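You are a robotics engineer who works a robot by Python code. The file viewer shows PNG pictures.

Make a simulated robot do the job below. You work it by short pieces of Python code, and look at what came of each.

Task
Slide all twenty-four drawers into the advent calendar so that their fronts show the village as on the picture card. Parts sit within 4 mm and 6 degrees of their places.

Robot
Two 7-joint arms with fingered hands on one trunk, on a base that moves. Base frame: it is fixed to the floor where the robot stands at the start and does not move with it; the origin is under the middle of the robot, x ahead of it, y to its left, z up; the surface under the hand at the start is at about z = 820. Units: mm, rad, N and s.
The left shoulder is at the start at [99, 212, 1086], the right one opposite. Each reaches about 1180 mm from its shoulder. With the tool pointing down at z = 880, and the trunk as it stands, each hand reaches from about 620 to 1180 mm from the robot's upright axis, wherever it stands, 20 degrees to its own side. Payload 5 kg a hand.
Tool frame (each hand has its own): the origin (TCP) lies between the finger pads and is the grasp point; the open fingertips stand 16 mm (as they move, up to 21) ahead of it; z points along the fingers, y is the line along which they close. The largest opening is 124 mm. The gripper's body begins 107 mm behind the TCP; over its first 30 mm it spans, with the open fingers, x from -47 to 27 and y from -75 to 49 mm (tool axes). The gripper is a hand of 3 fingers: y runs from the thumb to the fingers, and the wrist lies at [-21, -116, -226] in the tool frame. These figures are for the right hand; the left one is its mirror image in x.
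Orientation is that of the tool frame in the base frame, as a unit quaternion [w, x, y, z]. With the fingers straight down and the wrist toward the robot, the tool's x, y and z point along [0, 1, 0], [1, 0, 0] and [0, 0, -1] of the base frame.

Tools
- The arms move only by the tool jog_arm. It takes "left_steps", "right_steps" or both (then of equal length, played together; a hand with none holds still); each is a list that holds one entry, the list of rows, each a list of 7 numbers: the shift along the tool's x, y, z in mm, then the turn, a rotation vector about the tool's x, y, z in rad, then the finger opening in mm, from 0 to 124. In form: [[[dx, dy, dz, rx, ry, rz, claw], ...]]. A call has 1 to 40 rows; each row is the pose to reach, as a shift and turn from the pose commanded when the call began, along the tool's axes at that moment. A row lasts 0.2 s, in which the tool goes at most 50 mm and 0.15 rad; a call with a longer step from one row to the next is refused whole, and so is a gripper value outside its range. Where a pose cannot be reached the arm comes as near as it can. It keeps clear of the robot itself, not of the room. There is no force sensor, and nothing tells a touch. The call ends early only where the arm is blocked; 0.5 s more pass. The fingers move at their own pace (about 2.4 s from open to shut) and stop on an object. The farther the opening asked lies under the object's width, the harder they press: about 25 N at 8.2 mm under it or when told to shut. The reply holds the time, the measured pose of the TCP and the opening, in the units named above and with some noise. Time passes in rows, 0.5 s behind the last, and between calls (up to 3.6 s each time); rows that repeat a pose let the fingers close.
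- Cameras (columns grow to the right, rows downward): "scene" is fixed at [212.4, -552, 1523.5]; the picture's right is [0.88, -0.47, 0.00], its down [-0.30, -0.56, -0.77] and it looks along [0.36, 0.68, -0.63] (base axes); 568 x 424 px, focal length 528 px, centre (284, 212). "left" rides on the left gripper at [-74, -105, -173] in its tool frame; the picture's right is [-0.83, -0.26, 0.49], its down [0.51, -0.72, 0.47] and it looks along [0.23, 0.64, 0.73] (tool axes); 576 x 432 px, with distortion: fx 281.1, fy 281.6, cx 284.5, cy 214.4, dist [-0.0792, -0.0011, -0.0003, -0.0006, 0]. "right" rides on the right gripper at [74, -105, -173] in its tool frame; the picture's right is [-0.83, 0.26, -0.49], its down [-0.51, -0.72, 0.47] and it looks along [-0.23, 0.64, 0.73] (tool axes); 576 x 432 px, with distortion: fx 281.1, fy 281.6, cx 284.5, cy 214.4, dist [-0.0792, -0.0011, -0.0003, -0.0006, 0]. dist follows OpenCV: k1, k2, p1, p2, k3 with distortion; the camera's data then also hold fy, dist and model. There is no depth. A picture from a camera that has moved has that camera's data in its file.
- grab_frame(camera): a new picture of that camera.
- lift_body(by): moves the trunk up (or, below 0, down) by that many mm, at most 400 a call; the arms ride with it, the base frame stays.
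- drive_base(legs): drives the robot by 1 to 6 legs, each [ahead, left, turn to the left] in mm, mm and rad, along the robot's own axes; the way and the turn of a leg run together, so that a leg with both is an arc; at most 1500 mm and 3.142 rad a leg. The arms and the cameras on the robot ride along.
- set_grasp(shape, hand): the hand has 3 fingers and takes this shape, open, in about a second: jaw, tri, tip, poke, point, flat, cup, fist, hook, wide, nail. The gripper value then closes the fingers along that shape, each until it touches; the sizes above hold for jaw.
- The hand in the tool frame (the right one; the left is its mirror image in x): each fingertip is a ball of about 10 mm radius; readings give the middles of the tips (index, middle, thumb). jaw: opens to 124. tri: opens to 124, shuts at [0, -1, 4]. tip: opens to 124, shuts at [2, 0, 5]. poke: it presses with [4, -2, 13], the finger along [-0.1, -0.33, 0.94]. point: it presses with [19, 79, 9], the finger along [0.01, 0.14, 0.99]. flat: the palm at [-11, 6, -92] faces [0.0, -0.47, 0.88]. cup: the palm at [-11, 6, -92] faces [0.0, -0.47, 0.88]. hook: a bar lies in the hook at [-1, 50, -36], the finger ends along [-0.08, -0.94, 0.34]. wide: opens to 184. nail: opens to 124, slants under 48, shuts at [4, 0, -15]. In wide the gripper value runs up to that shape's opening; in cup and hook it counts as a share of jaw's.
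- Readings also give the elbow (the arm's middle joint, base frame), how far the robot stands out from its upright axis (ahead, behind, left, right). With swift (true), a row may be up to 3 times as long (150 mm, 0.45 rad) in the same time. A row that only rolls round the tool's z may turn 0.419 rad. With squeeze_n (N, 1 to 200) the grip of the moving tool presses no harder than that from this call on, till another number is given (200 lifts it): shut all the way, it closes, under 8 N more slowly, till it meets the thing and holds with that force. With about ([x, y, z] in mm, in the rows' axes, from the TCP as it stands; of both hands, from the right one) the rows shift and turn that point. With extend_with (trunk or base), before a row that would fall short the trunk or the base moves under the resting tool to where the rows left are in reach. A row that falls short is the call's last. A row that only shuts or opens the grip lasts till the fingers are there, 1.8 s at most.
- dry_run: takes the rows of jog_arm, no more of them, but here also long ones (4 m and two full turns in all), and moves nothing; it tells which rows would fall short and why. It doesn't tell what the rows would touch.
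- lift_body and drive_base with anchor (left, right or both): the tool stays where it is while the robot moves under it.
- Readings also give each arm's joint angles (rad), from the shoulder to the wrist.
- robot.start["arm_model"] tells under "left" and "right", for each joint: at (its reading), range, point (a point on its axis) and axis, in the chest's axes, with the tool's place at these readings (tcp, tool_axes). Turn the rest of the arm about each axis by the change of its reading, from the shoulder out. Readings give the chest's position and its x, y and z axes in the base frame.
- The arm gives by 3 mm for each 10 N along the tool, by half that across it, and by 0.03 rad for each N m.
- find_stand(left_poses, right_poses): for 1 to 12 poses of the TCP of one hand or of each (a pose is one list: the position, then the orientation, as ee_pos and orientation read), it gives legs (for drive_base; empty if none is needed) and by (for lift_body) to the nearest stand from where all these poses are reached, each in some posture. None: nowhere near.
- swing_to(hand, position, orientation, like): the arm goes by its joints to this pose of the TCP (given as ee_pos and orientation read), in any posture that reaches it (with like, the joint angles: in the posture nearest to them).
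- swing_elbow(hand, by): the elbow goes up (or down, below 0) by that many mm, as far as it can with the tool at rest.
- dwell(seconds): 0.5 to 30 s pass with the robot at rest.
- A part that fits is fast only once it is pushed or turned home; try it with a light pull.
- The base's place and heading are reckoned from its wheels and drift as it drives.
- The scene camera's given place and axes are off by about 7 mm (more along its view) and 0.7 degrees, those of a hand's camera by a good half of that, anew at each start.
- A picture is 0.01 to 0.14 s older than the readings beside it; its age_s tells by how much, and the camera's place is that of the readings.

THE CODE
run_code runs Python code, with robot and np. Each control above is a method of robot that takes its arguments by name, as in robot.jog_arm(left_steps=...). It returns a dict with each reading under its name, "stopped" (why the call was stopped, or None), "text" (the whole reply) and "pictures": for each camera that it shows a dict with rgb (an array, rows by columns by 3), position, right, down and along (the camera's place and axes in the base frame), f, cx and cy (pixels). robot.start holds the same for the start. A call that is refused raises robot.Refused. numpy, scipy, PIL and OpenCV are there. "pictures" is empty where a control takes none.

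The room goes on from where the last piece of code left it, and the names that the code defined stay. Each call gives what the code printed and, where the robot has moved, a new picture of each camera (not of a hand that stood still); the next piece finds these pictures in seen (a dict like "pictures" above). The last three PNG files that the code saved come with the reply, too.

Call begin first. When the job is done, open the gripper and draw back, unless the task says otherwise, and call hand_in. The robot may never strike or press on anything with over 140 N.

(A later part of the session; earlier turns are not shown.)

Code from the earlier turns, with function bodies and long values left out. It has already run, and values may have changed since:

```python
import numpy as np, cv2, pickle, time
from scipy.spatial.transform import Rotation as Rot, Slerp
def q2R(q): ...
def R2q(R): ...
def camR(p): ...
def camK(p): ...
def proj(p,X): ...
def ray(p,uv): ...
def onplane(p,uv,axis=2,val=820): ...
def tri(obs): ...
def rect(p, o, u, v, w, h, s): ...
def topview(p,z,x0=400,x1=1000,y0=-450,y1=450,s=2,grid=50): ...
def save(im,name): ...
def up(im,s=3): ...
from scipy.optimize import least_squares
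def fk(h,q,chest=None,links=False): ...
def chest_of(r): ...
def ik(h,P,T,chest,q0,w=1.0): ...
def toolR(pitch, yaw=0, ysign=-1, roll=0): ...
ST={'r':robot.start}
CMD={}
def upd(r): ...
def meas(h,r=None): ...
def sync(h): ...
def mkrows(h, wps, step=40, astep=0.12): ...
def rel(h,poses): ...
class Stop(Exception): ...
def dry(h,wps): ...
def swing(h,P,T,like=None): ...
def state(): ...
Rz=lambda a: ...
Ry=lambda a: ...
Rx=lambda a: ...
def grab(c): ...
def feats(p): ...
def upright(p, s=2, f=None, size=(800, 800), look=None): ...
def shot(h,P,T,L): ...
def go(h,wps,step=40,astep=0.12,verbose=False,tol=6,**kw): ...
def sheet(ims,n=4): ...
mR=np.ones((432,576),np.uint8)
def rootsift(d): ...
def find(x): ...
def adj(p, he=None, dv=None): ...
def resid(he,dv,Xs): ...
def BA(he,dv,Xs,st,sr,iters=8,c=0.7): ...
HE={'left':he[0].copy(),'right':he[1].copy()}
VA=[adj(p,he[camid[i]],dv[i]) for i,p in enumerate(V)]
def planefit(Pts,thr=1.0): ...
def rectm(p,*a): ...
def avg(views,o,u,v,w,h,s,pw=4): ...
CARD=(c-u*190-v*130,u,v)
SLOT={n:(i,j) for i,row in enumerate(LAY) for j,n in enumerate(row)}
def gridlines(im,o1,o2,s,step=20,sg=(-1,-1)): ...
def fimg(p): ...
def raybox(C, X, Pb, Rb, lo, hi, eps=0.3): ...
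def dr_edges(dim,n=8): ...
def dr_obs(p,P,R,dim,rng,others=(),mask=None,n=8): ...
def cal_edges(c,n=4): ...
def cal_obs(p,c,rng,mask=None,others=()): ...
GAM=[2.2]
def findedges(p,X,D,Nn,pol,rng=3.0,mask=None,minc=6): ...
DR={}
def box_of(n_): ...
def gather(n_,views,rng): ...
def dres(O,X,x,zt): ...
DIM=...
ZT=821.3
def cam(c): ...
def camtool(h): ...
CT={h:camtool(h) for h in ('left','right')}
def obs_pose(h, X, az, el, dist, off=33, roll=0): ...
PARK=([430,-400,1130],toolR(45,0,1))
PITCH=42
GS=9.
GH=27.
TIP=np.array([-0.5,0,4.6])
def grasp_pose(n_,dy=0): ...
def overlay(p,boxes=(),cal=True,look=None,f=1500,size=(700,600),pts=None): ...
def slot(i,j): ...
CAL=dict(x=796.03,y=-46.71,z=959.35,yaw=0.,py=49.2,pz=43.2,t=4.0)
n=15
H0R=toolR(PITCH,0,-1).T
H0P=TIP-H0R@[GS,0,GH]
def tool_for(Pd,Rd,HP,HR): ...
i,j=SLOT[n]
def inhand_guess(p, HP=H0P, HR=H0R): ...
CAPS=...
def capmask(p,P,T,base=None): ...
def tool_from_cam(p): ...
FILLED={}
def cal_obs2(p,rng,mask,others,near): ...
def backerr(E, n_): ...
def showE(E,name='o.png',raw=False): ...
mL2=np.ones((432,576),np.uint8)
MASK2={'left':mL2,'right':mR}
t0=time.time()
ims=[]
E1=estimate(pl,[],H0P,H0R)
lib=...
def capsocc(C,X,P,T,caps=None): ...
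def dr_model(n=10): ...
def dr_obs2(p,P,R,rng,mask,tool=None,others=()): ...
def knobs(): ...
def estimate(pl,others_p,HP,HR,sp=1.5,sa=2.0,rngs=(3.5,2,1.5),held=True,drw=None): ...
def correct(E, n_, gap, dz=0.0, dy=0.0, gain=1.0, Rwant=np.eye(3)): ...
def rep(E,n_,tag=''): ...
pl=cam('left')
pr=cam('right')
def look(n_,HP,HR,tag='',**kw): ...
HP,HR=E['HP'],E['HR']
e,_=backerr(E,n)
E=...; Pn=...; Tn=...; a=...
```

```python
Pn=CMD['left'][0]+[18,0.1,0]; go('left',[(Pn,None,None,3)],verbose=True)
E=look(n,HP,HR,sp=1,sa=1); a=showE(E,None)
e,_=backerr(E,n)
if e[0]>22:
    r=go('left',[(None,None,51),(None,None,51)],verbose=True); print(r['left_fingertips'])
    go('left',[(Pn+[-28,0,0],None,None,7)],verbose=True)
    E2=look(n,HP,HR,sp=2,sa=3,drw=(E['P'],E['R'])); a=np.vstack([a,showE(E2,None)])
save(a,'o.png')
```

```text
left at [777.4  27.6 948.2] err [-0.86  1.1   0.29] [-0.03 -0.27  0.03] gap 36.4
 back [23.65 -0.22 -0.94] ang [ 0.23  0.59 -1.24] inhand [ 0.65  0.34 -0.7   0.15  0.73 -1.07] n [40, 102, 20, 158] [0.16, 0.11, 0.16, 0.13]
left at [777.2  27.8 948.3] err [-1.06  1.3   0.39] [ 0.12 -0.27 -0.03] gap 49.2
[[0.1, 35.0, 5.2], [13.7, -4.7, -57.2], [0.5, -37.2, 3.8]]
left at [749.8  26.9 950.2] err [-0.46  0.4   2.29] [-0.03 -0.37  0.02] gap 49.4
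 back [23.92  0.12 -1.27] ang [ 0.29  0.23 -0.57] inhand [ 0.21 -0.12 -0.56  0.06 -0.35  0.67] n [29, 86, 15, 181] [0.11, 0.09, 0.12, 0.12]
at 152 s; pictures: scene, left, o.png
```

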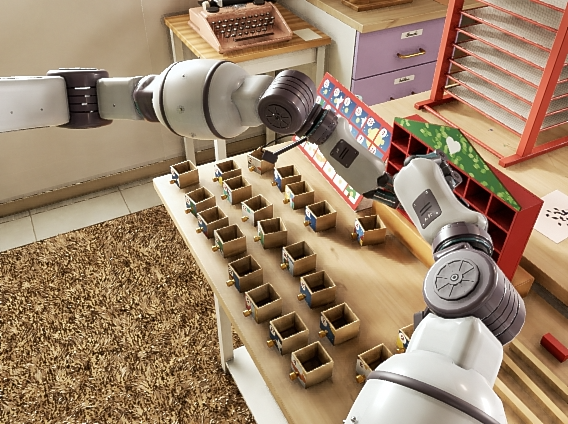

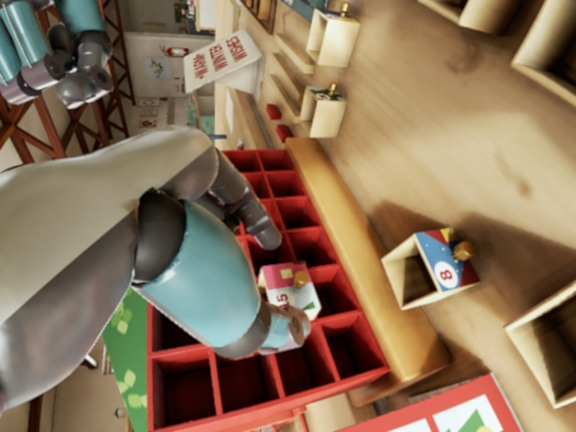

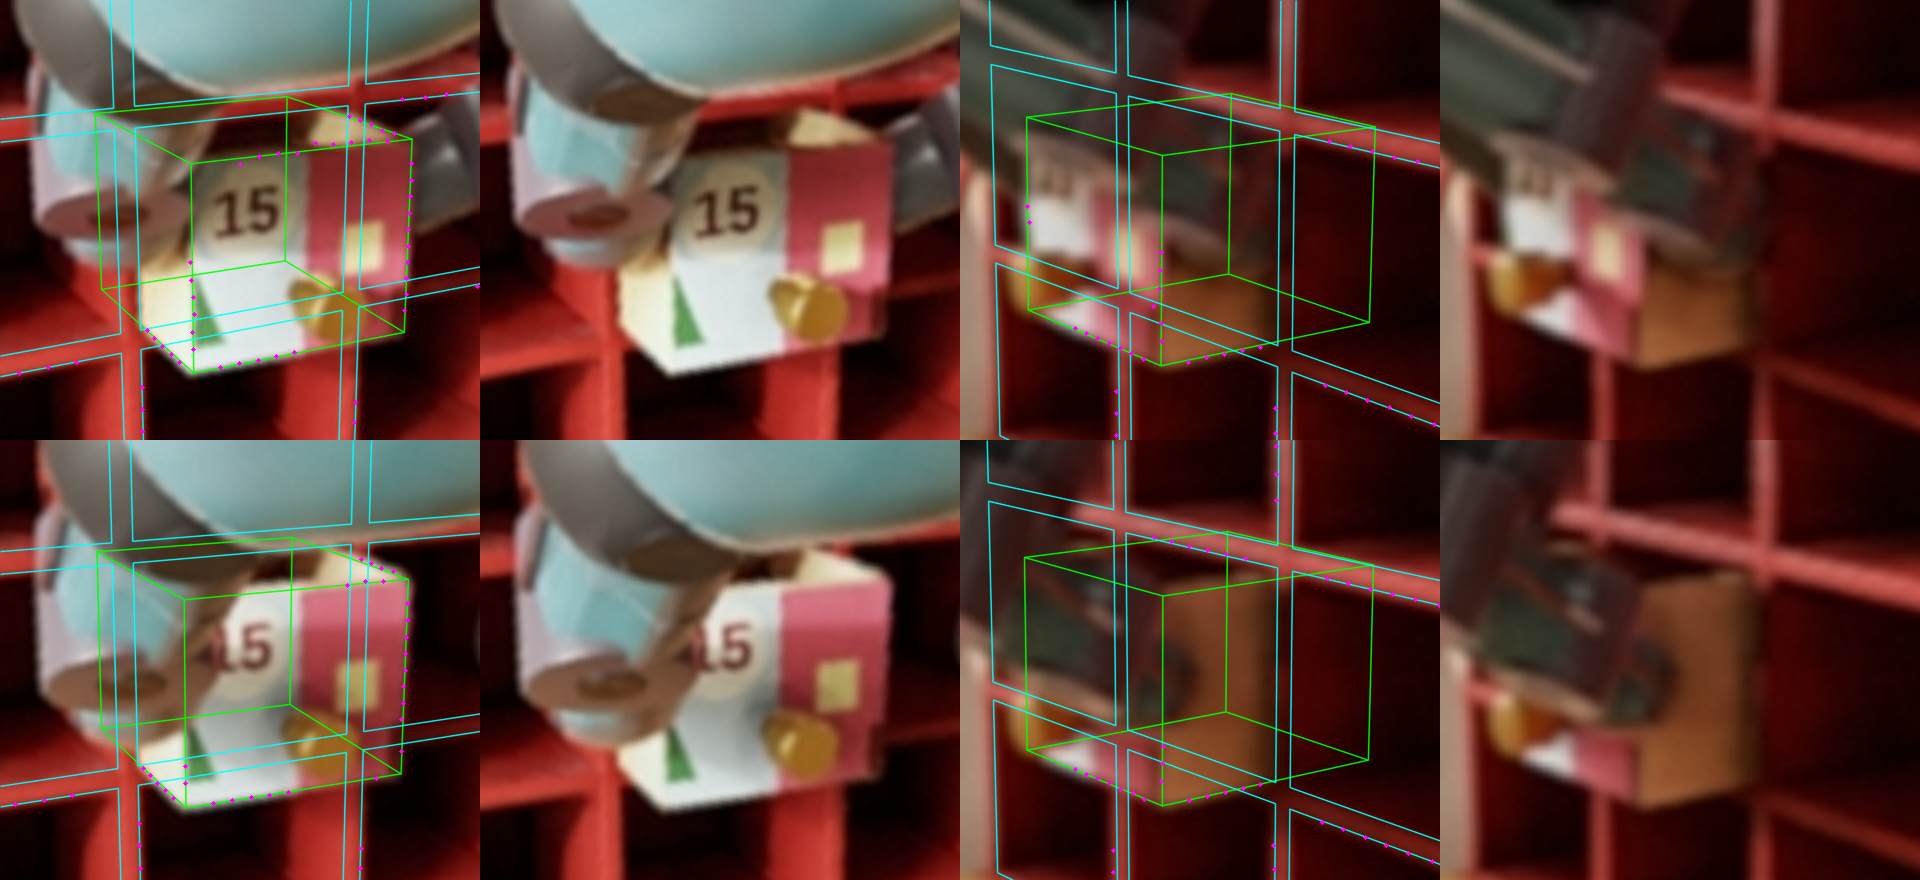

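```python
r=go('left',[(None,None,10),(None,None,10)],verbose=True); print(r['left_fingertips'])
pl=cam('left'); Pt,Tt=tool_from_cam(pl); tips=np.array(r['left_fingertips'])@Tt.T+Pt; print(tips-slot(i,j), E2['P']-slot(i,j))
fx=max(tips[0,0],tips[2,0])+10
Pn=CMD['left'][0]+[CAL['x']-4-fx,0,0]; print(Pn-CMD['left'][0])
r=go('left',[(Pn,None,None,3)],verbose=True); print(r['left_fingertips'])
pl=cam('left'); pr=cam('right')
def raw2(ps,look,name='o.png'):
    ims=[]
    for q in ps:
        D=np.linalg.norm(q['position']-look)
        ims+=[overlay(q,[],True,look=look,f=5.5*D,size=(480,440)),overlay(q,[],False,look=look,f=5.5*D,size=(480,440))]
    im=np.hstack(ims)
    if name: save(im,name)
    return im
a=raw2([pl,pr],slot(i,j)+[0,0,18],None)
go('left',[(Pn+[-30,0,0],None,None,8)],verbose=True)
pl=cam('left'); pr=cam('right')
save(np.vstack([a,raw2([pl,pr],slot(i,j)+[0,0,18],None)]),'o.png')
```

```text
left at [749.   26.5 949.7] err [-1.26 -0.    1.79] [ 0.12 -0.27 -0.03] gap 11.8
[[-3.0, 14.2, 5.1], [13.0, -3.0, -56.5], [0.7, -16.0, 3.2]]
[[-43.87 -14.88  25.13]
 [-80.37   1.94  77.39]
 [-42.77  15.27  29.5 ]] [-23.95   0.69  -0.02]
[28.77  0.    0.  ]
left at [779.5  27.5 950.1] err [0.48 1.   2.19] [ 0.12 -0.27 -0.03] gap 12.0
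[[-2.6, 15.4, 5.2], [13.0, -3.0, -56.5], [0.7, -16.0, 3.2]]
left at [748.7  26.9 950.5] err [-0.32  0.4   2.59] [ 0.12 -0.37 -0.03] gap 12.0
at 157 s; pictures: scene, left, o.png
```

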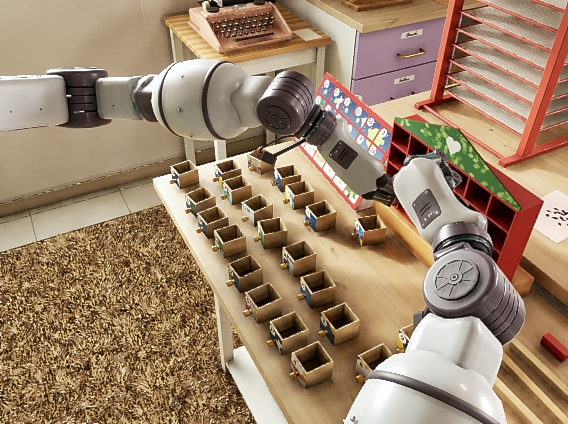

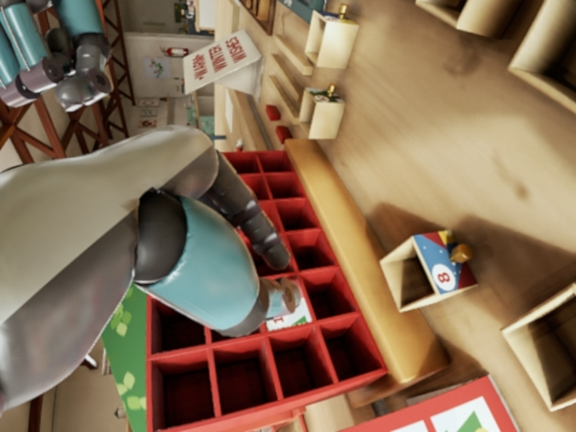

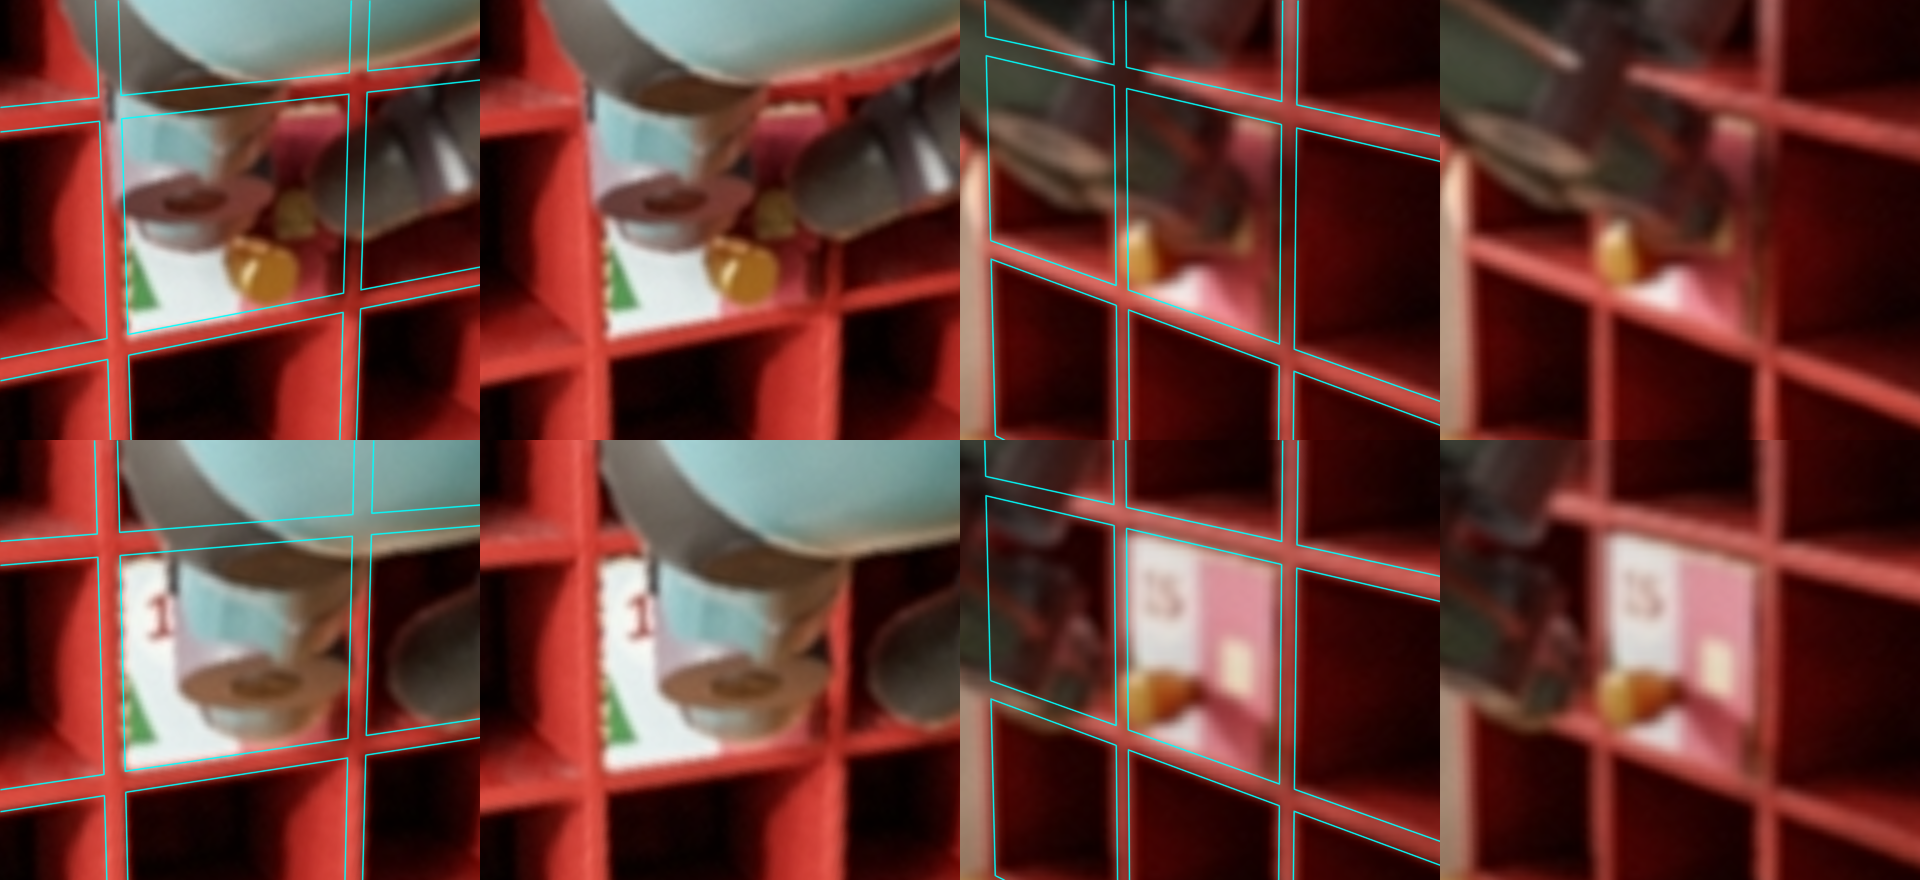

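```python
cardim=avg(VA,*CARD,360,260,4,6)
def card_cell(n_,s=2):
    i_,j_=SLOT[n_]; cx=169.5+196.8*j_; cy=264+172.8*i_
    a,b=np.meshgrid((np.arange(40*s)+.5)/s-20,(np.arange(34*s)+.5)/s-17)
    return cv2.remap(cardim,(cx+4*a-.5).astype(np.float32),(cy+4*b-.5).astype(np.float32),cv2.INTER_LINEAR)
def hp(im,m):
    x=np.log(im.astype(np.float32)+20); mm=m.astype(np.float32)[...,None]
    bl=lambda z,s: cv2.GaussianBlur(z,(0,0),s).reshape(z.shape)
    y=bl(x*mm,1.0)/(bl(mm,1.0)+1e-6)-bl(x*mm,4)/(bl(mm,4)+1e-6)
    y=y-0.6*y.mean(-1,keepdims=True)
    return np.tanh(y/0.08)
def front_score(q,n_,x,y,tmpl,tool=None,k=None):
    c=slot(*SLOT[k or n_])+[x,y,DIM['h']/2]; s=2
    a,b=np.meshgrid((np.arange(40*s)+.5)/s-20,(np.arange(34*s)+.5)/s-17)
    X=c+np.stack([0*a,-a,-b],-1); uv=proj(q,X).astype(np.float32); im=cv2.remap(q['rgb'],uv[...,0],uv[...,1],cv2.INTER_LINEAR)
    return im,X,uv
def front_mask(q,X,uv,n_,tool):
    Xf=X.reshape(-1,3); m=cv2.remap(MASK2[q['cam']],uv[...,0],uv[...,1],cv2.INTER_NEAREST).ravel()>0
    for k in set(FILLED)|{n_}: m&=~raybox(q['position'],Xf,slot(*SLOT[k]),np.eye(3),[-19,-7.5,5],[3,7.5,20],eps=-1)
    if tool is not None: m&=~capsocc(q['position'],Xf,*tool)
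    return m.reshape(X.shape[:2])
def front_depth(qs,n_,tool=None,xs=np.arange(-7,4.1,.5),ys=np.arange(-1.5,1.6,.5),dbg=False):
    tm=card_cell(n_); Sc=np.zeros((len(xs),len(ys))); ims=[tm]; wsum=0
    for q in qs:
        im,X,uv=front_score(q,n_,0,0,tm); m=front_mask(q,X,uv,n_,tool)
        if m.mean()<.25: continue
        t=hp(tm,m)[m]; t=t-t.mean(0); t/=np.linalg.norm(t); wsum+=1
        for a,x in enumerate(xs):
            for b,y in enumerate(ys):
                v=hp(front_score(q,n_,x,y,tm)[0],m)[m]; v=v-v.mean(0); Sc[a,b]+=(v*t).sum()/np.linalg.norm(v)
        ims.append(im*m[...,None])
    a,b=np.unravel_index(Sc.argmax(),Sc.shape)
    return (xs[a],ys[b],round(Sc.max()/max(wsum,1),2),wsum,ims) if dbg else (xs[a],ys[b],round(Sc.max()/max(wsum,1),2),wsum)
def refine_cam(p,tool=None,near=None,skip=()):
    x=np.zeros(6); sig=np.array([.6]*3+[.06]*3); near=np.array([796,-47,959.]) if near is None else near
    for rng in (2,1.5):
        q=adj(p,None,x*[1,1,1,.0175,.0175,.0175]); m=MASK2[p['cam']] if tool is None else capmask(q,*tool,MASK2[p['cam']])
        X,uv,nn,w=cal_obs2(q,rng,m,[],near)
        if len(X)<5: return q
        def f(x):
            r=((proj(adj(p,None,x*[1,1,1,.0175,.0175,.0175]),X)-uv)*nn).sum(1)
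            return np.r_[w*np.sign(r)*np.sqrt(np.log1p((r/.5)**2))*.5/.45,x/sig]
        x=least_squares(f,x,lambda x:np.stack([(f(x+np.eye(6)[k]*1e-3)-f(x))/1e-3 for k in range(6)],1),x_scale=sig,max_nfev=10).x
    return adj(p,None,x*[1,1,1,.0175,.0175,.0175])
FILLED[15]=True
def check_front(n_):
    pl=cam('left'); pr=cam('right'); tool=tool_from_cam(pl); c=slot(*SLOT[n_])
    qs=[refine_cam(p,tool,c) for p in (pl,pr)]
    d=front_depth(qs,n_,tool,dbg=True); print(n_,'front x,y,score,views',d[:4]); return d,qs
back=Pn+[-45,0,35]
go('left',[(back,None,None,10)]); d,qs=check_front(15); ims=list(d[4])
r=go('left',[(Pn+[-20,0,0],None,None,15),(Pn+[3,0,0],None,None,3)],verbose=True); print(r['left_fingertips'])
go('left',[(Pn+[-20,0,0],None,None,8),(back,None,None,15)]); d,qs=check_front(15); ims+=d[4]
save(np.vstack([cv2.resize(np.hstack(ims),(1920,int(1920/len(ims)*34/40))),raw2(qs,slot(i,j)+[0,0,18],None)]),'o.png')
```

```text
15 front x,y,score,views (np.float64(-0.5), np.float64(0.0), np.float64(0.69), 2)
left at [780.3  26.9 950.3] err [-1.72  0.4   2.39] [ 0.12 -0.27 -0.03] gap 11.8
[[-2.6, 15.4, 5.2], [13.0, -3.0, -56.5], [-2.2, -14.6, 2.9]]
15 front x,y,score,views (np.float64(-0.5), np.float64(-1.0), np.float64(0.73), 2)
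at 162 s; pictures: scene, left, o.png
```

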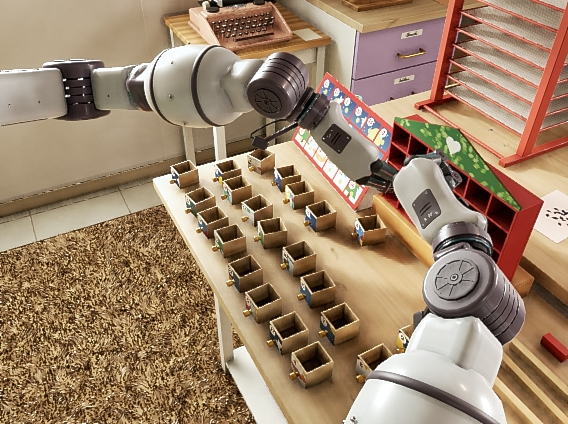

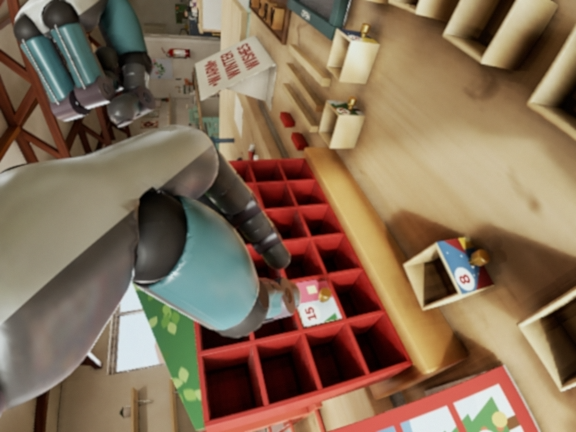

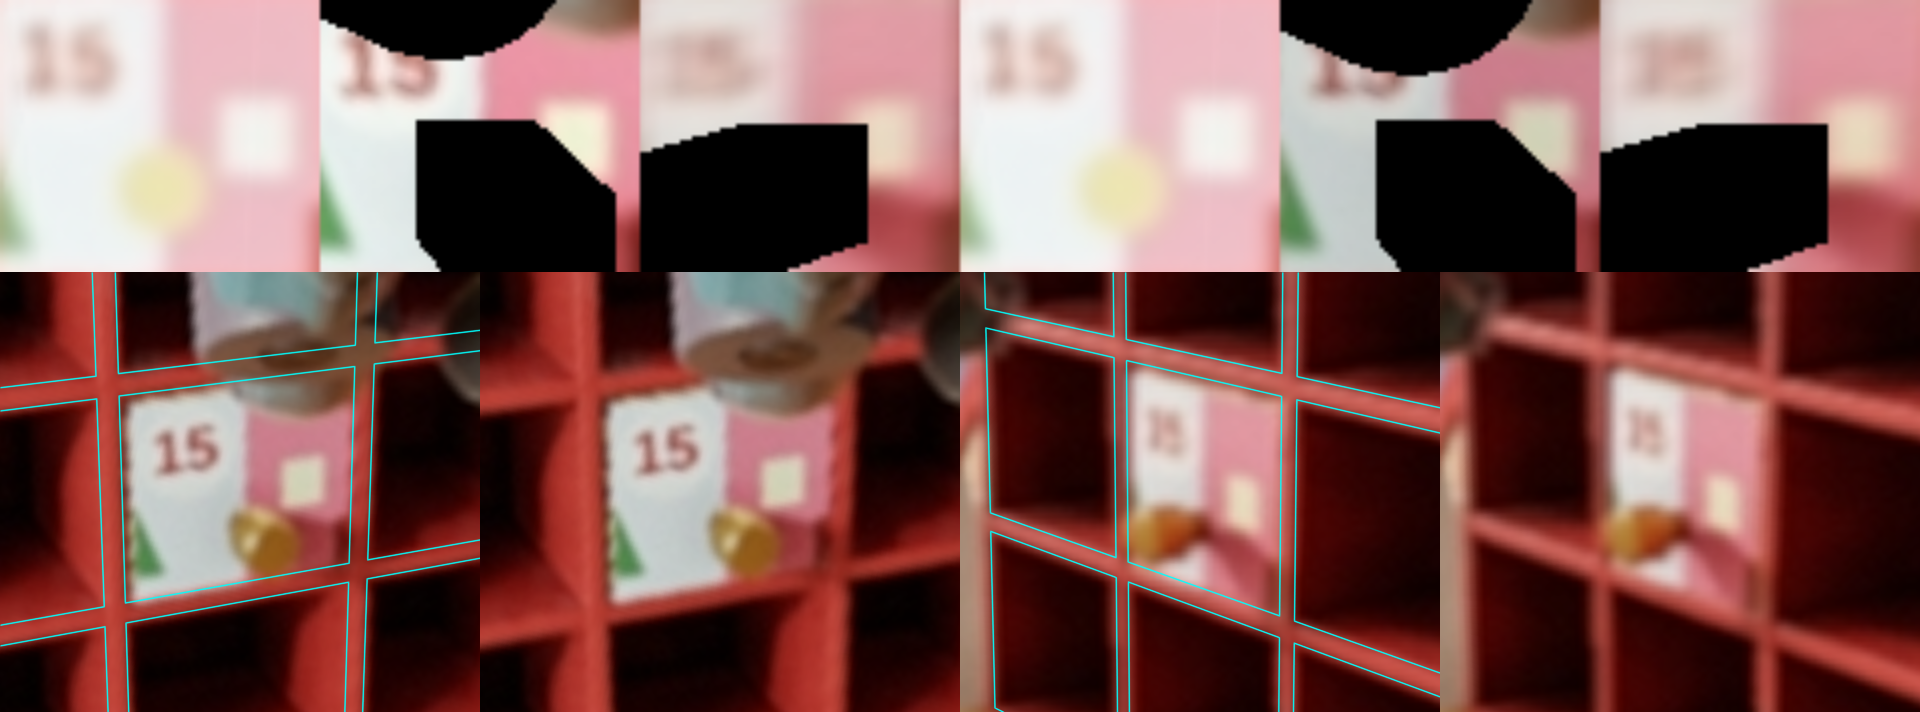

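```python
lib = r'''
GS=8.; GH=27.
H0R=toolR(PITCH,0,-1).T; H0P=TIP-H0R@[GS,0,GH]
def ontable(): return [k for k in DR if k not in FILLED]
def fing(g):
    a=g/2+10
    return [((0,a,5),(-2,a+9,-6),10.3),((-2,a+9,-6),(-4,62+(g-44)*.2,-40),12),((0,-a,4),(0,-a-5,-6),12),((0,-a-5,-6),(0,-a-17,-35),13)]
def clearance(n_,g,present=None):
    P,T=grasp_pose(n_); best={}
    for m in (present or ontable()):
        if m==n_: continue
        Pb,Rb,_,_=box_of(m)
        for A,B,r in fing(g):
            u=np.linspace(0,1,12)[:,None]; c=((np.array(A)*(1-u)+np.array(B)*u)@T.T+P-Pb)@Rb
            d=np.linalg.norm(c-np.clip(c,[0,-DIM['w']/2,0],[DIM['d'],DIM['w']/2,DIM['h']]),axis=1).min()-r
            if d<8: best[m]=round(float(min(best.get(m,99),d)),1)
    return best
def armclear(h):
    r=ST['r']; pts=fk(h,r[h+'_joint angles'],chest_of(r),True)[2]; u=np.linspace(0,1,20)[:,None]
    L=pts[3]*(1-u)+pts[5]*u; d=np.linalg.norm(L-np.clip(L,[420,-2000,0],[2000,435,860]),axis=1)
    return d.min()
def elbow_up(h,want=125):
    c=armclear(h)
    if c<want:
        r=upd(robot.swing_elbow(hand=h,by=float(min(120,max(30,(want-c)*3)))))
        print('  elbow',h,round(c),'->',round(armclear(h)))
def table_fit(n_,ps,tool=None,rngs=(4,2.5,1.5),sp=3.):
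    x0=DR[n_].copy(); x=np.r_[x0,0]; oth=[box_of(m) for m in ontable() if m!=n_ and np.linalg.norm(DR[m][:2]-DR[n_][:2])<200]
    for rng in rngs:
        O=[dr_obs2(p,np.array([x[0],x[1],ZT+x[3]]),Rz(x[2]),rng,MASK2[p['cam']],p.get('tool',tool),oth) for p in ps]
        def f(x,raw=False):
            r=np.concatenate([((proj(p,X@Rz(x[2]).T+[x[0],x[1],ZT+x[3]])-uv)*nn).sum(1) for p,(X,uv,nn,w) in zip(ps,O) if len(X)]); w=np.concatenate([o[3] for o in O])
            return r if raw else np.r_[w*np.sign(r)*np.sqrt(np.log1p((r/.5)**2))*.5/.45,(x[:3]-x0)/[sp,sp,sp*1.5],x[3]/.5]
        x=least_squares(f,x,max_nfev=20).x
    r=f(x,True); return x,len(r),float(np.median(np.abs(r))),np.vstack([o[1] for o in O])
def ident(p,Pd,Rd,tool=None):
    s=2; a,b=np.meshgrid((np.arange(40*s)+.5)/s-20,(np.arange(34*s)+.5)/s-17)
    X=np.stack([0*a,-a,DIM['h']/2-b],-1)@Rd.T+Pd; uv=proj(p,X).astype(np.float32); im=cv2.remap(p['rgb'],uv[...,0],uv[...,1],cv2.INTER_LINEAR)
    m=~raybox(p['position'],X.reshape(-1,3),Pd,Rd,[-17,-6.5,6],[3,6.5,19],eps=-1); m=m.reshape(a.shape)
    v=hp(im,m)[m]; v-=v.mean(0); sc={}
    for k in SLOT:
        t=hp(card_cell(k),m)[m]; t-=t.mean(0); sc[k]=round(float((v*t).sum()/np.linalg.norm(v)/np.linalg.norm(t)),2)
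    return sorted(sc.items(),key=lambda z:-z[1])[:3],im
def park():
    if np.linalg.norm(CMD['right'][0]-PARK[0])>5:
        P,T=CMD['right']; go('right',[(P+[-70,-20,20],T,None),(PARK[0],PARK[1],None)])
LOG={}
def hover(n_,g):
    Pg,Tg=grasp_pose(n_); P,T=CMD['left']; zs=max(Pg[2]+90,min(P[2],1000))
    wps=[]
    if P[0]>690: wps.append(([690,P[1],max(P[2],945)],None,g))
    elif P[2]<zs-5: wps.append(([P[0],P[1],zs],None,None))
    go('left',wps+[([Pg[0]-15,Pg[1],Pg[2]+95],Tg,g)]); elbow_up('left',175)
    go('left',[(Pg+[-5,0,35],Tg,g,20)])
    p=cam('left'); tool=tool_from_cam(p); x,k,med,pts=table_fit(n_,[p],tool)
    Pd=np.array([x[0],x[1],ZT+x[3]]); Rd=Rz(x[2]); idn,im=ident(p,Pd,Rd)
    print(' hover',n_,'shift',x-np.r_[DR[n_],0],'n',k,'med',round(med,2),'id',idn,'arm',round(armclear('left')))
    LOG[n_]=[overlay(p,[(Pd,Rd)],False,look=Pd+[15,0,20],f=1100,size=(480,440),pts=pts)]
    return x,k,med,idn,tool
def pick(n_,g=58,force=False):
    park(); x,k,med,idn,tool=hover(n_,g)
    if not force and (k<30 or med>0.45 or np.linalg.norm(x[:2]-DR[n_][:2])>4 or idn[0][0]!=n_): raise Stop('check hover')
    DR[n_]=x[:3]; Pg,Tg=grasp_pose(n_); off=CMD['left'][0]-tool[0]; Pg=Pg+off+[0,0,x[3]]
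    go('left',[(Pg+[0,0,20],Tg,g,15),(Pg,Tg,g,7)])
    if armclear('left')<100: print('low arm',armclear('left'))
    r=go('left',[(None,None,0),(None,None,0)],squeeze_n=10)
    if not 35<r['left_finger_gap']<45: raise Stop('gap %s'%r['left_finger_gap'])
    r=go('left',[(Pg+[0,0,16],Tg,None,8),(Pg+[0,0,70],Tg,None,20)])
    print(' lifted, gap',r['left_finger_gap'],r['left_fingertips'])
    if not 35<r['left_finger_gap']<45: raise Stop('gap %s'%r['left_finger_gap'])
def observer(n_):
    Xo=slot(*SLOT[n_])+[-25,0,18]; Po,To=obs_pose('right',Xo,55,14,370,off=33)
    go('right',[(Po+[-60,-30,20],To,None)]); elbow_up('right',130); go('right',[(Po,To,None,20)])
def look(n_,HP,HR,tag='',**kw):
    pl=cam('left'); pr=cam('right'); E=estimate(pl,[pr],HP,HR,**kw); rep(E,n_,tag); return E
CUR={}
def carry(n_):
    Pt,Tt=tool_for(slot(*SLOT[n_])+[-DIM['d']-16,0,1.0],np.eye(3),H0P,H0R); Pt=Pt+[0,-.5,-1.0]; P=CMD['left'][0]
    z=max(Pt[2],P[2]); go('left',[([min(P[0],690),P[1],max(P[2],925)],None,None,25),([690,Pt[1],max(Pt[2],925)],Tt,None,30),([700,Pt[1],Pt[2]],Tt,None,20),(Pt,Tt,None,15)])
    elbow_up('left',125); observer(n_)
def align(n_):
    pl=cam('left'); pr=cam('right'); E=estimate(pl,[pr],H0P,H0R,sp=2,sa=3,rngs=(5,3.5,2,1.5)); rep(E,n_,' far'); CUR['E']=E
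    if max(E['med'][0],E['med'][2])>0.5 or E['n'][0]<25 or E['n'][2]<20 or np.abs(E['x'][:3]).max()>4 or np.abs(E['x'][3:6]).max()>8: LOG[n_].append(showE(E,None)); raise Stop('check in-hand')
    HP,HR=E['HP'],E['HR']; gap=5.
    for it in range(7):
        Pn,Tn=correct(E,n_,gap,dz=.1,gain=1. if it==0 or np.abs(backerr(E,n_)[1]).max()>0.8 else 0.); go('left',[(Pn,Tn,None,5)])
        E=look(n_,HP,HR,' near',sp=1,sa=1.2,rngs=(2.5,1.5)); CUR['E']=E; e,a=backerr(E,n_)
        if gap<4 and abs(e[1])<0.4 and abs(e[2]-.1)<0.45 and np.abs(a).max()<1.0: break
        gap=2.5
    else: LOG[n_].append(showE(E,None)); raise Stop('no convergence')
    LOG[n_].append(showE(E,None)[:,np.r_[0:480,960:1440]]); CUR['H']=(E['HP'],E['HR'])
def insert(n_):
    E=CUR['E']; HP,HR=CUR['H']; e,_=backerr(E,n_)
    Pn=CMD['left'][0]+[4.5-e[0],-.5*e[1],-.5*(e[2]-.1)]; go('left',[(Pn,None,None,1.8)])
    E=look(n_,HP,HR,' in',sp=1.5,sa=2,rngs=(3.5,2,1.5)); e,a=backerr(E,n_); CUR['E']=E
    if e[0]<2.8 or abs(E['x'][0])>1.3 or np.abs(E['x'][3:6]).max()>2.5:
        LOG[n_].append(showE(E,None)); go('left',[(Pn+[-9,0,0],None,None,3)]); raise Stop('caught at the mouth')
    Pt,Tt=E['tool']; th=Pt+Tt@[0,-31,3.6]
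    Pn=Pn+[CAL['x']-16-th[0],0,0]; go('left',[(Pn,None,None,3)])
    E=look(n_,HP,HR,' deep',sp=1.5,sa=2,rngs=(3.5,2,1.5)); e,a=backerr(E,n_); CUR['E']=E
    if e[0]<19 or abs(E['x'][0])>2: LOG[n_].append(showE(E,None)); raise Stop('not deep')
def finish(n_):
    E=CUR['E']; Pn=CMD['left'][0]; c=slot(*SLOT[n_])
    go('left',[(None,None,51),(None,None,51)]); go('left',[(Pn+[-28,0,0],None,None,7)])
    r=go('left',[(None,None,10),(None,None,10)])
    pl=cam('left'); Pt,Tt=tool_from_cam(refine_cam(pl,tool_from_cam(pl),c)); th=Pt+Tt@[0.5,-16,3.4]
    Pp=CMD['left'][0]+[CAL['x']-13.8-th[0],c[1]+15.6-th[1],c[2]+29.3-th[2]]
    r=go('left',[(Pp+[-22,0,0],None,None,8),(Pp,None,None,3)]); tip=r['left_fingertips'][2]
    go('left',[(Pp+[-20,0,0],None,None,8),(Pp+[-50,0,45],None,None,15)])
    FILLED[n_]=True; d,qs=check_front(n_); print('  thumb at push',tip)
    q=qs[0]; LOG[n_].append(overlay(q,[],False,look=c+[0,0,18],f=4*np.linalg.norm(q['position']-c),size=(480,440)))
    if d[0]<-2.1: raise Stop('not home')
def cycle(ns,**kw):
    done=[]
    try:
        for n_ in ns:
            t0=time.time(); done.append(n_); print('==',n_,SLOT[n_],clearance(n_,kw.get('g',58)))
            pick(n_,**kw); carry(n_); align(n_); insert(n_); finish(n_); print('  took',round(time.time()-t0))
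    except Stop as e: print('STOP',e)
    finally: showlog(done)
def showlog(ns):
    rows=[]
    for k in ns:
        if k not in LOG: continue
        im=np.hstack(LOG[k])
        for a in range(0,im.shape[1],1920):
            b=im[:,a:a+1920]; rows.append(np.pad(b,((0,0),(0,1920-b.shape[1]),(0,0))))
    if rows: save(np.vstack(rows[-4:]),'o.png')
'''
open('lib7.py','w').write(lib); exec(lib)
for k in ontable(): print(k,clearance(k,58),clearance(k,50))
print(armclear('left'),armclear('right'))
```

```text
20 {} {}
3 {24: -12.0} {24: -12.0}
24 {3: -3.8, 22: -9.2} {3: -1.2, 22: -6.5}
22 {24: -13.0, 21: 6.9} {24: -11.7}
21 {5: -8.6} {5: -5.8}
5 {21: -0.5, 17: -4.5} {21: 3.0, 17: -1.4}
17 {5: -6.8, 4: -8.3} {5: -3.4, 4: -6.8}
4 {17: -11.2} {17: -7.5}
19 {18: -12.0} {18: -12.0}
18 {19: -4.8, 14: 4.6} {19: -1.7, 14: 7.5}
14 {18: 6.9, 13: -12.0} {13: -11.8}
13 {21: 6.6, 14: -9.9} {21: 6.9, 14: -6.5}
16 {13: 6.0, 23: -5.0} {23: -2.2}
23 {16: 2.5, 7: -0.0} {16: 6.1, 7: 2.9}
7 {4: 4.4, 23: 6.6} {4: 4.4}
6 {} {}
2 {1: 0.8} {1: 3.7}
1 {2: -0.6, 12: -10.2} {2: 1.7, 12: -9.0}
12 {1: -10.5, 11: 3.2} {1: -7.2, 11: 6.5}
11 {12: 0.4} {12: 4.0}
8 {11: 5.2} {11: 4.9}
9 {} {}
10 {} {}
219.32267350999 178.52864431442558
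at 162 s; pictures: none, as the robot has not moved
```

```python
def fing(g):
    a=g/2+10
    return [((0,a,5),(-2,a+4.6,-12),10.3),((-2,a+4.6,-12),(-4,a+14-(g-44)*.25,-41),12),((0,-a+2,8),(0,-a-13,-23),11),((0,-a-13,-23),(0,-a-20,-55),13)]
for k in ontable(): print(k,clearance(k,58),clearance(k,50))
go('left',[(CMD['left'][0]+[-40,0,0],None,None)])
cycle([20])
```

```text
20 {} {}
3 {24: -8.5} {24: -5.2}
24 {3: -2.7, 22: -7.1} {3: 0.6, 22: -3.4}
22 {24: -11.0} {24: -9.7}
21 {5: -1.0} {5: 2.6}
5 {21: 1.7, 17: 1.7} {21: 5.0, 17: 4.7}
17 {5: -5.2, 4: -4.0} {5: -1.8, 4: -0.6}
4 {17: -9.1} {17: -5.7}
19 {18: -9.2} {18: -5.7}
18 {19: -3.7} {19: -0.3}
14 {13: -8.9} {13: -5.4}
13 {14: -8.0} {14: -4.6}
16 {13: 5.2, 23: 3.2} {23: 6.7}
23 {16: 4.3, 7: 7.7} {16: 7.9}
7 {4: 4.5} {4: 4.5}
6 {} {}
2 {1: 7.4} {}
1 {2: -1.3, 12: -5.6} {2: 1.3, 12: -2.7}
12 {1: -8.3} {1: -5.2}
11 {12: 1.1} {12: 3.9}
8 {11: 5.1} {11: 5.0}
9 {} {}
10 {9: 6.9} {9: 6.5}
== 20 (0, 3) {}
 hover 20 shift [-0.71 -1.26 -0.21 -0.22] n 87 med 0.13 id [(20, 0.86), (19, 0.56), (23, 0.55)] arm 245
 lifted, gap 37.0 [[-1.4, 27.9, 4.5], [13.1, -3.4, -70.1], [-0.1, -31.1, 4.8]]
 far back [-15.01   0.43  -1.96] ang [-0.1   1.95  0.85] inhand [ 0.72  0.11 -0.48  0.08  2.06  0.69] n [46, 127, 41, 145] [0.25, 0.1, 0.22, 0.14]
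 near back [-5.81  0.74 -0.63] ang [-0.12  0.37 -0.  ] inhand [ 0.31 -0.11 -0.21 -0.21 -0.05  0.12] n [46, 141, 41, 140] [0.22, 0.08, 0.13, 0.17]
 near back [-2.05 -0.98 -0.35] ang [0.06 0.29 0.12] inhand [-0.37  0.19  0.02 -0.01 -0.22  0.28] n [46, 139, 42, 137] [0.26, 0.11, 0.15, 0.17]
 near back [-2.33  0.55  1.37] ang [0.18 0.06 0.09] inhand [-0.31  0.14  0.02  0.13 -0.3   0.28] n [46, 147, 42, 137] [0.25, 0.09, 0.13, 0.19]
 near back [-2.32  0.17 -0.12] ang [-0.    0.27 -0.16] inhand [-0.28  0.14 -0.04 -0.05 -0.04  0.08] n [47, 142, 43, 138] [0.23, 0.11, 0.15, 0.21]
 in back [ 3.72  0.01 -0.82] ang [0.14 0.11 0.08] inhand [ 0.25 -0.11 -0.05  0.07 -0.14  0.22] n [45, 150, 24, 141] [0.25, 0.09, 0.15, 0.15]
 deep back [24.66  0.58 -1.13] ang [0.11 0.48 0.62] inhand [ 0.1   0.06 -0.28  0.03  0.11  0.69] n [35, 159, 17, 156] [0.22, 0.08, 0.22, 0.16]
20 front x,y,score,views (np.float64(-0.5), np.float64(0.5), np.float64(0.83), 2)
  thumb at push [0.2, -16.4, 4.8]
  took 56
at 198 s; pictures: scene, right, left, o.png
```

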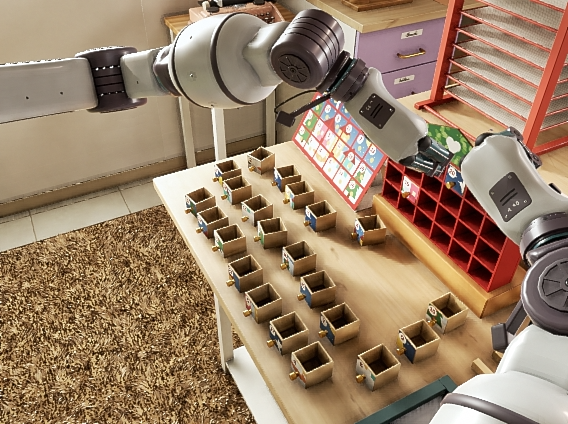

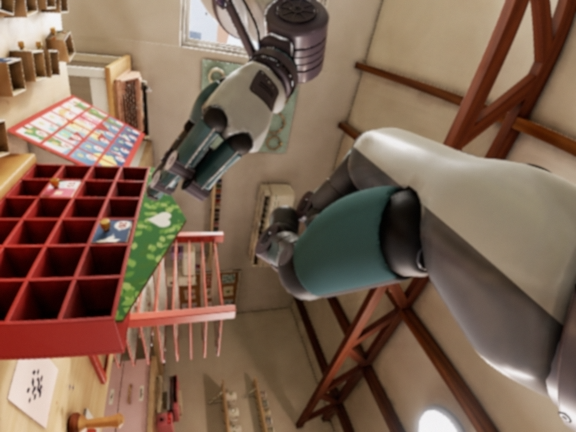

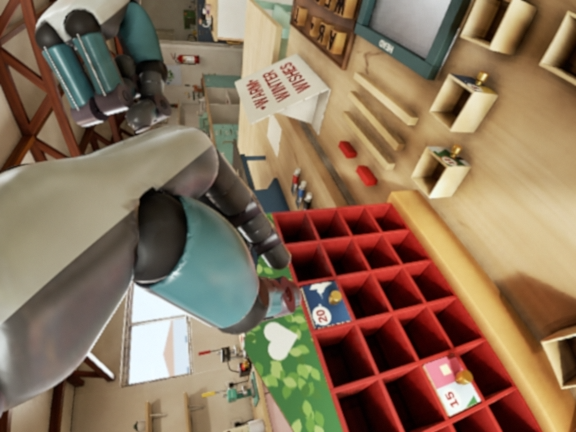

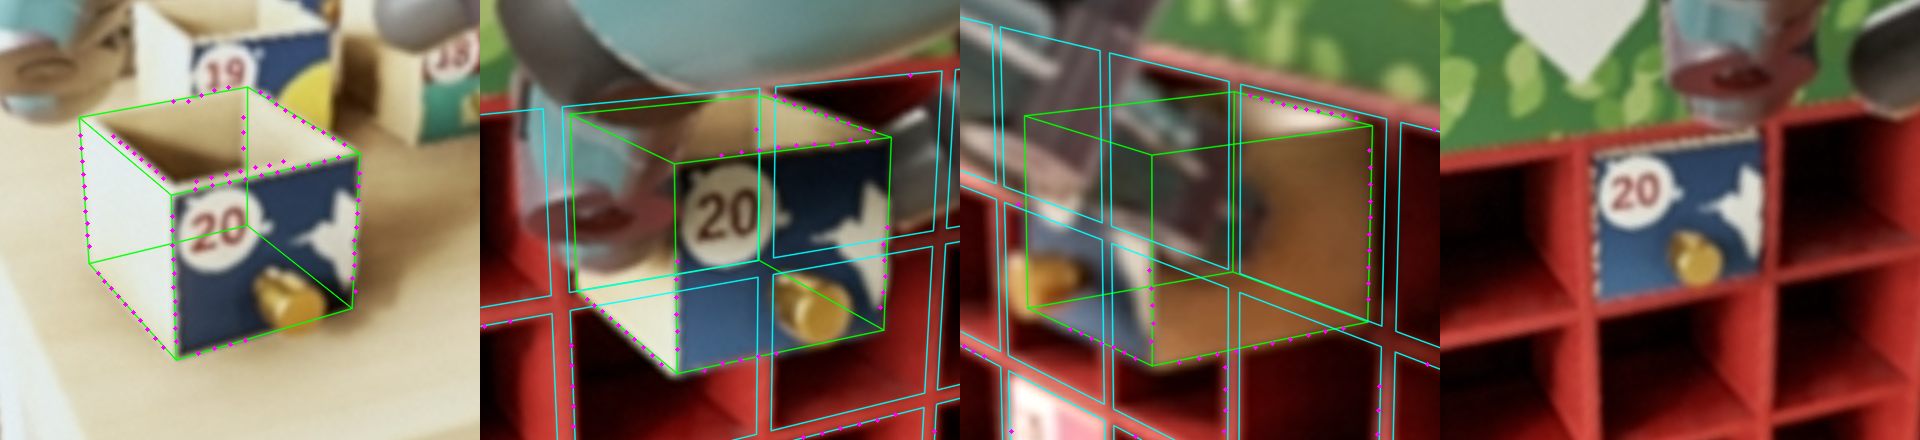

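```python
cycle([5,21],g=52)
```

```text
== 5 (2, 2) {21: 4.1, 17: 3.9}
 hover 5 shift [-0.25 -1.63 -0.14  0.56] n 81 med 0.11 id [(5, 0.78), (4, 0.33), (6, 0.33)] arm 226
 lifted, gap 39.3 [[-1.2, 29.1, 5.2], [11.3, -2.8, -71.0], [-0.2, -30.0, 3.9]]
 far back [-17.07  -0.17  -2.12] ang [-0.52  2.17  1.59] inhand [-1.44 -0.88 -0.18 -0.54  2.35  1.48] n [51, 57, 43, 167] [0.27, 0.11, 0.26, 0.17]
 near back [-4.3   0.46  2.9 ] ang [-0.32  0.23 -0.02] inhand [-0.45  0.33  0.16 -0.27 -0.    0.01] n [51, 35, 34, 154] [0.22, 0.12, 0.12, 0.21]
 near back [-3.74 -0.25 -3.18] ang [-0.02  0.22  0.04] inhand [-0.2   0.1  -0.05 -0.08 -0.14 -0.04] n [51, 59, 43, 162] [0.22, 0.11, 0.19, 0.15]
 near back [-2.42  0.16 -0.44] ang [0.18 0.28 0.26] inhand [-0.39  0.18  0.13  0.18 -0.16  0.13] n [51, 58, 44, 148] [0.18, 0.13, 0.25, 0.17]
 near back [-2.5   0.19  0.87] ang [0.61 0.15 0.56] inhand [-0.06 -0.12  0.5   0.6  -0.27  0.48] n [50, 59, 42, 149] [0.23, 0.06, 0.24, 0.17]
 near back [-2.52  0.12  0.86] ang [0.56 0.   0.56] inhand [ 0.02 -0.14  0.49  0.53 -0.3   0.47] n [50, 59, 42, 149] [0.26, 0.08, 0.25, 0.16]
 near back [-2.55  0.03  0.31] ang [0.54 0.1  0.54] inhand [ 0.11 -0.2   0.46  0.5  -0.21  0.45] n [50, 58, 43, 149] [0.25, 0.07, 0.22, 0.17]
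 in back [ 4.62 -0.15 -0.91] ang [0.59 1.26 0.26] inhand [-0.31  0.2   0.14  0.01  1.13 -0.22] n [48, 61, 24, 144] [0.27, 0.13, 0.08, 0.17]
 deep back [22.08 -0.3  -1.83] ang [0.78 2.18 0.32] inhand [ 0.35 -0.09 -0.15  0.19  1.95 -0.16] n [39, 74, 22, 139] [0.21, 0.09, 0.08, 0.22]
5 front x,y,score,views (np.float64(-0.5), np.float64(0.0), np.float64(0.82), 2)
  thumb at push [0.4, -15.2, 3.1]
  took 57
== 21 (1, 3) {}
STOPPED None err [ 6.97 -0.4   0.65] [-0.15 -0.06 -0.28]
time: 236.8
left_ee_pos: [450.5, 57.9, 887.4]
left_orientation: [-0.011, 0.913, 0.028, 0.407]
left_finger_gap: 51.2
left_shape: tip
left_fingertips: [[-0.4, 36.5, 5.5], [12.0, -4.1, -55.6], [0.2, -36.9, 3.0]]
left_joint angles: [1.288, 0.96, -1.154, 2.438, 0.431, -0.923, -0.276]
left_elbow: [160.7, 584.9, 1004.2]
right_ee_pos: [428.7, -398.7, 1129.0]
right_orientation: [0.383, 0.002, 0.924, 0.001]
right_finger_gap: 0.0
right_shape: fist
right_fingertips: [[7.6, -5.6, -69.4], [-13.9, -7.8, -68.3], [26.9, 20.3, -22.5]]
right_joint angles: [1.164, 1.936, -0.611, 2.232, 2.431, -0.597, -1.756]
right_elbow: [-126.9, -665.1, 1347.7]
left joints allow a turn about the tool's z of: [4.014, -2.443]
trunk travel left (down, up): [-405.0, 158.0]
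robot x, y, heading: [-139.5, 0.0, -0.0]
stands out: [610.0, 269.0, 671.0, 755.0]
chest position: [-77.2, 0.0, 1219.4]
chest axes: [[0.8713, -0.0003, -0.4907], [0.0004, 1.0, 0.0], [0.4907, -0.0002, 0.8713]]
STOP None
at 237 s; pictures: scene, right, left, o.png
```

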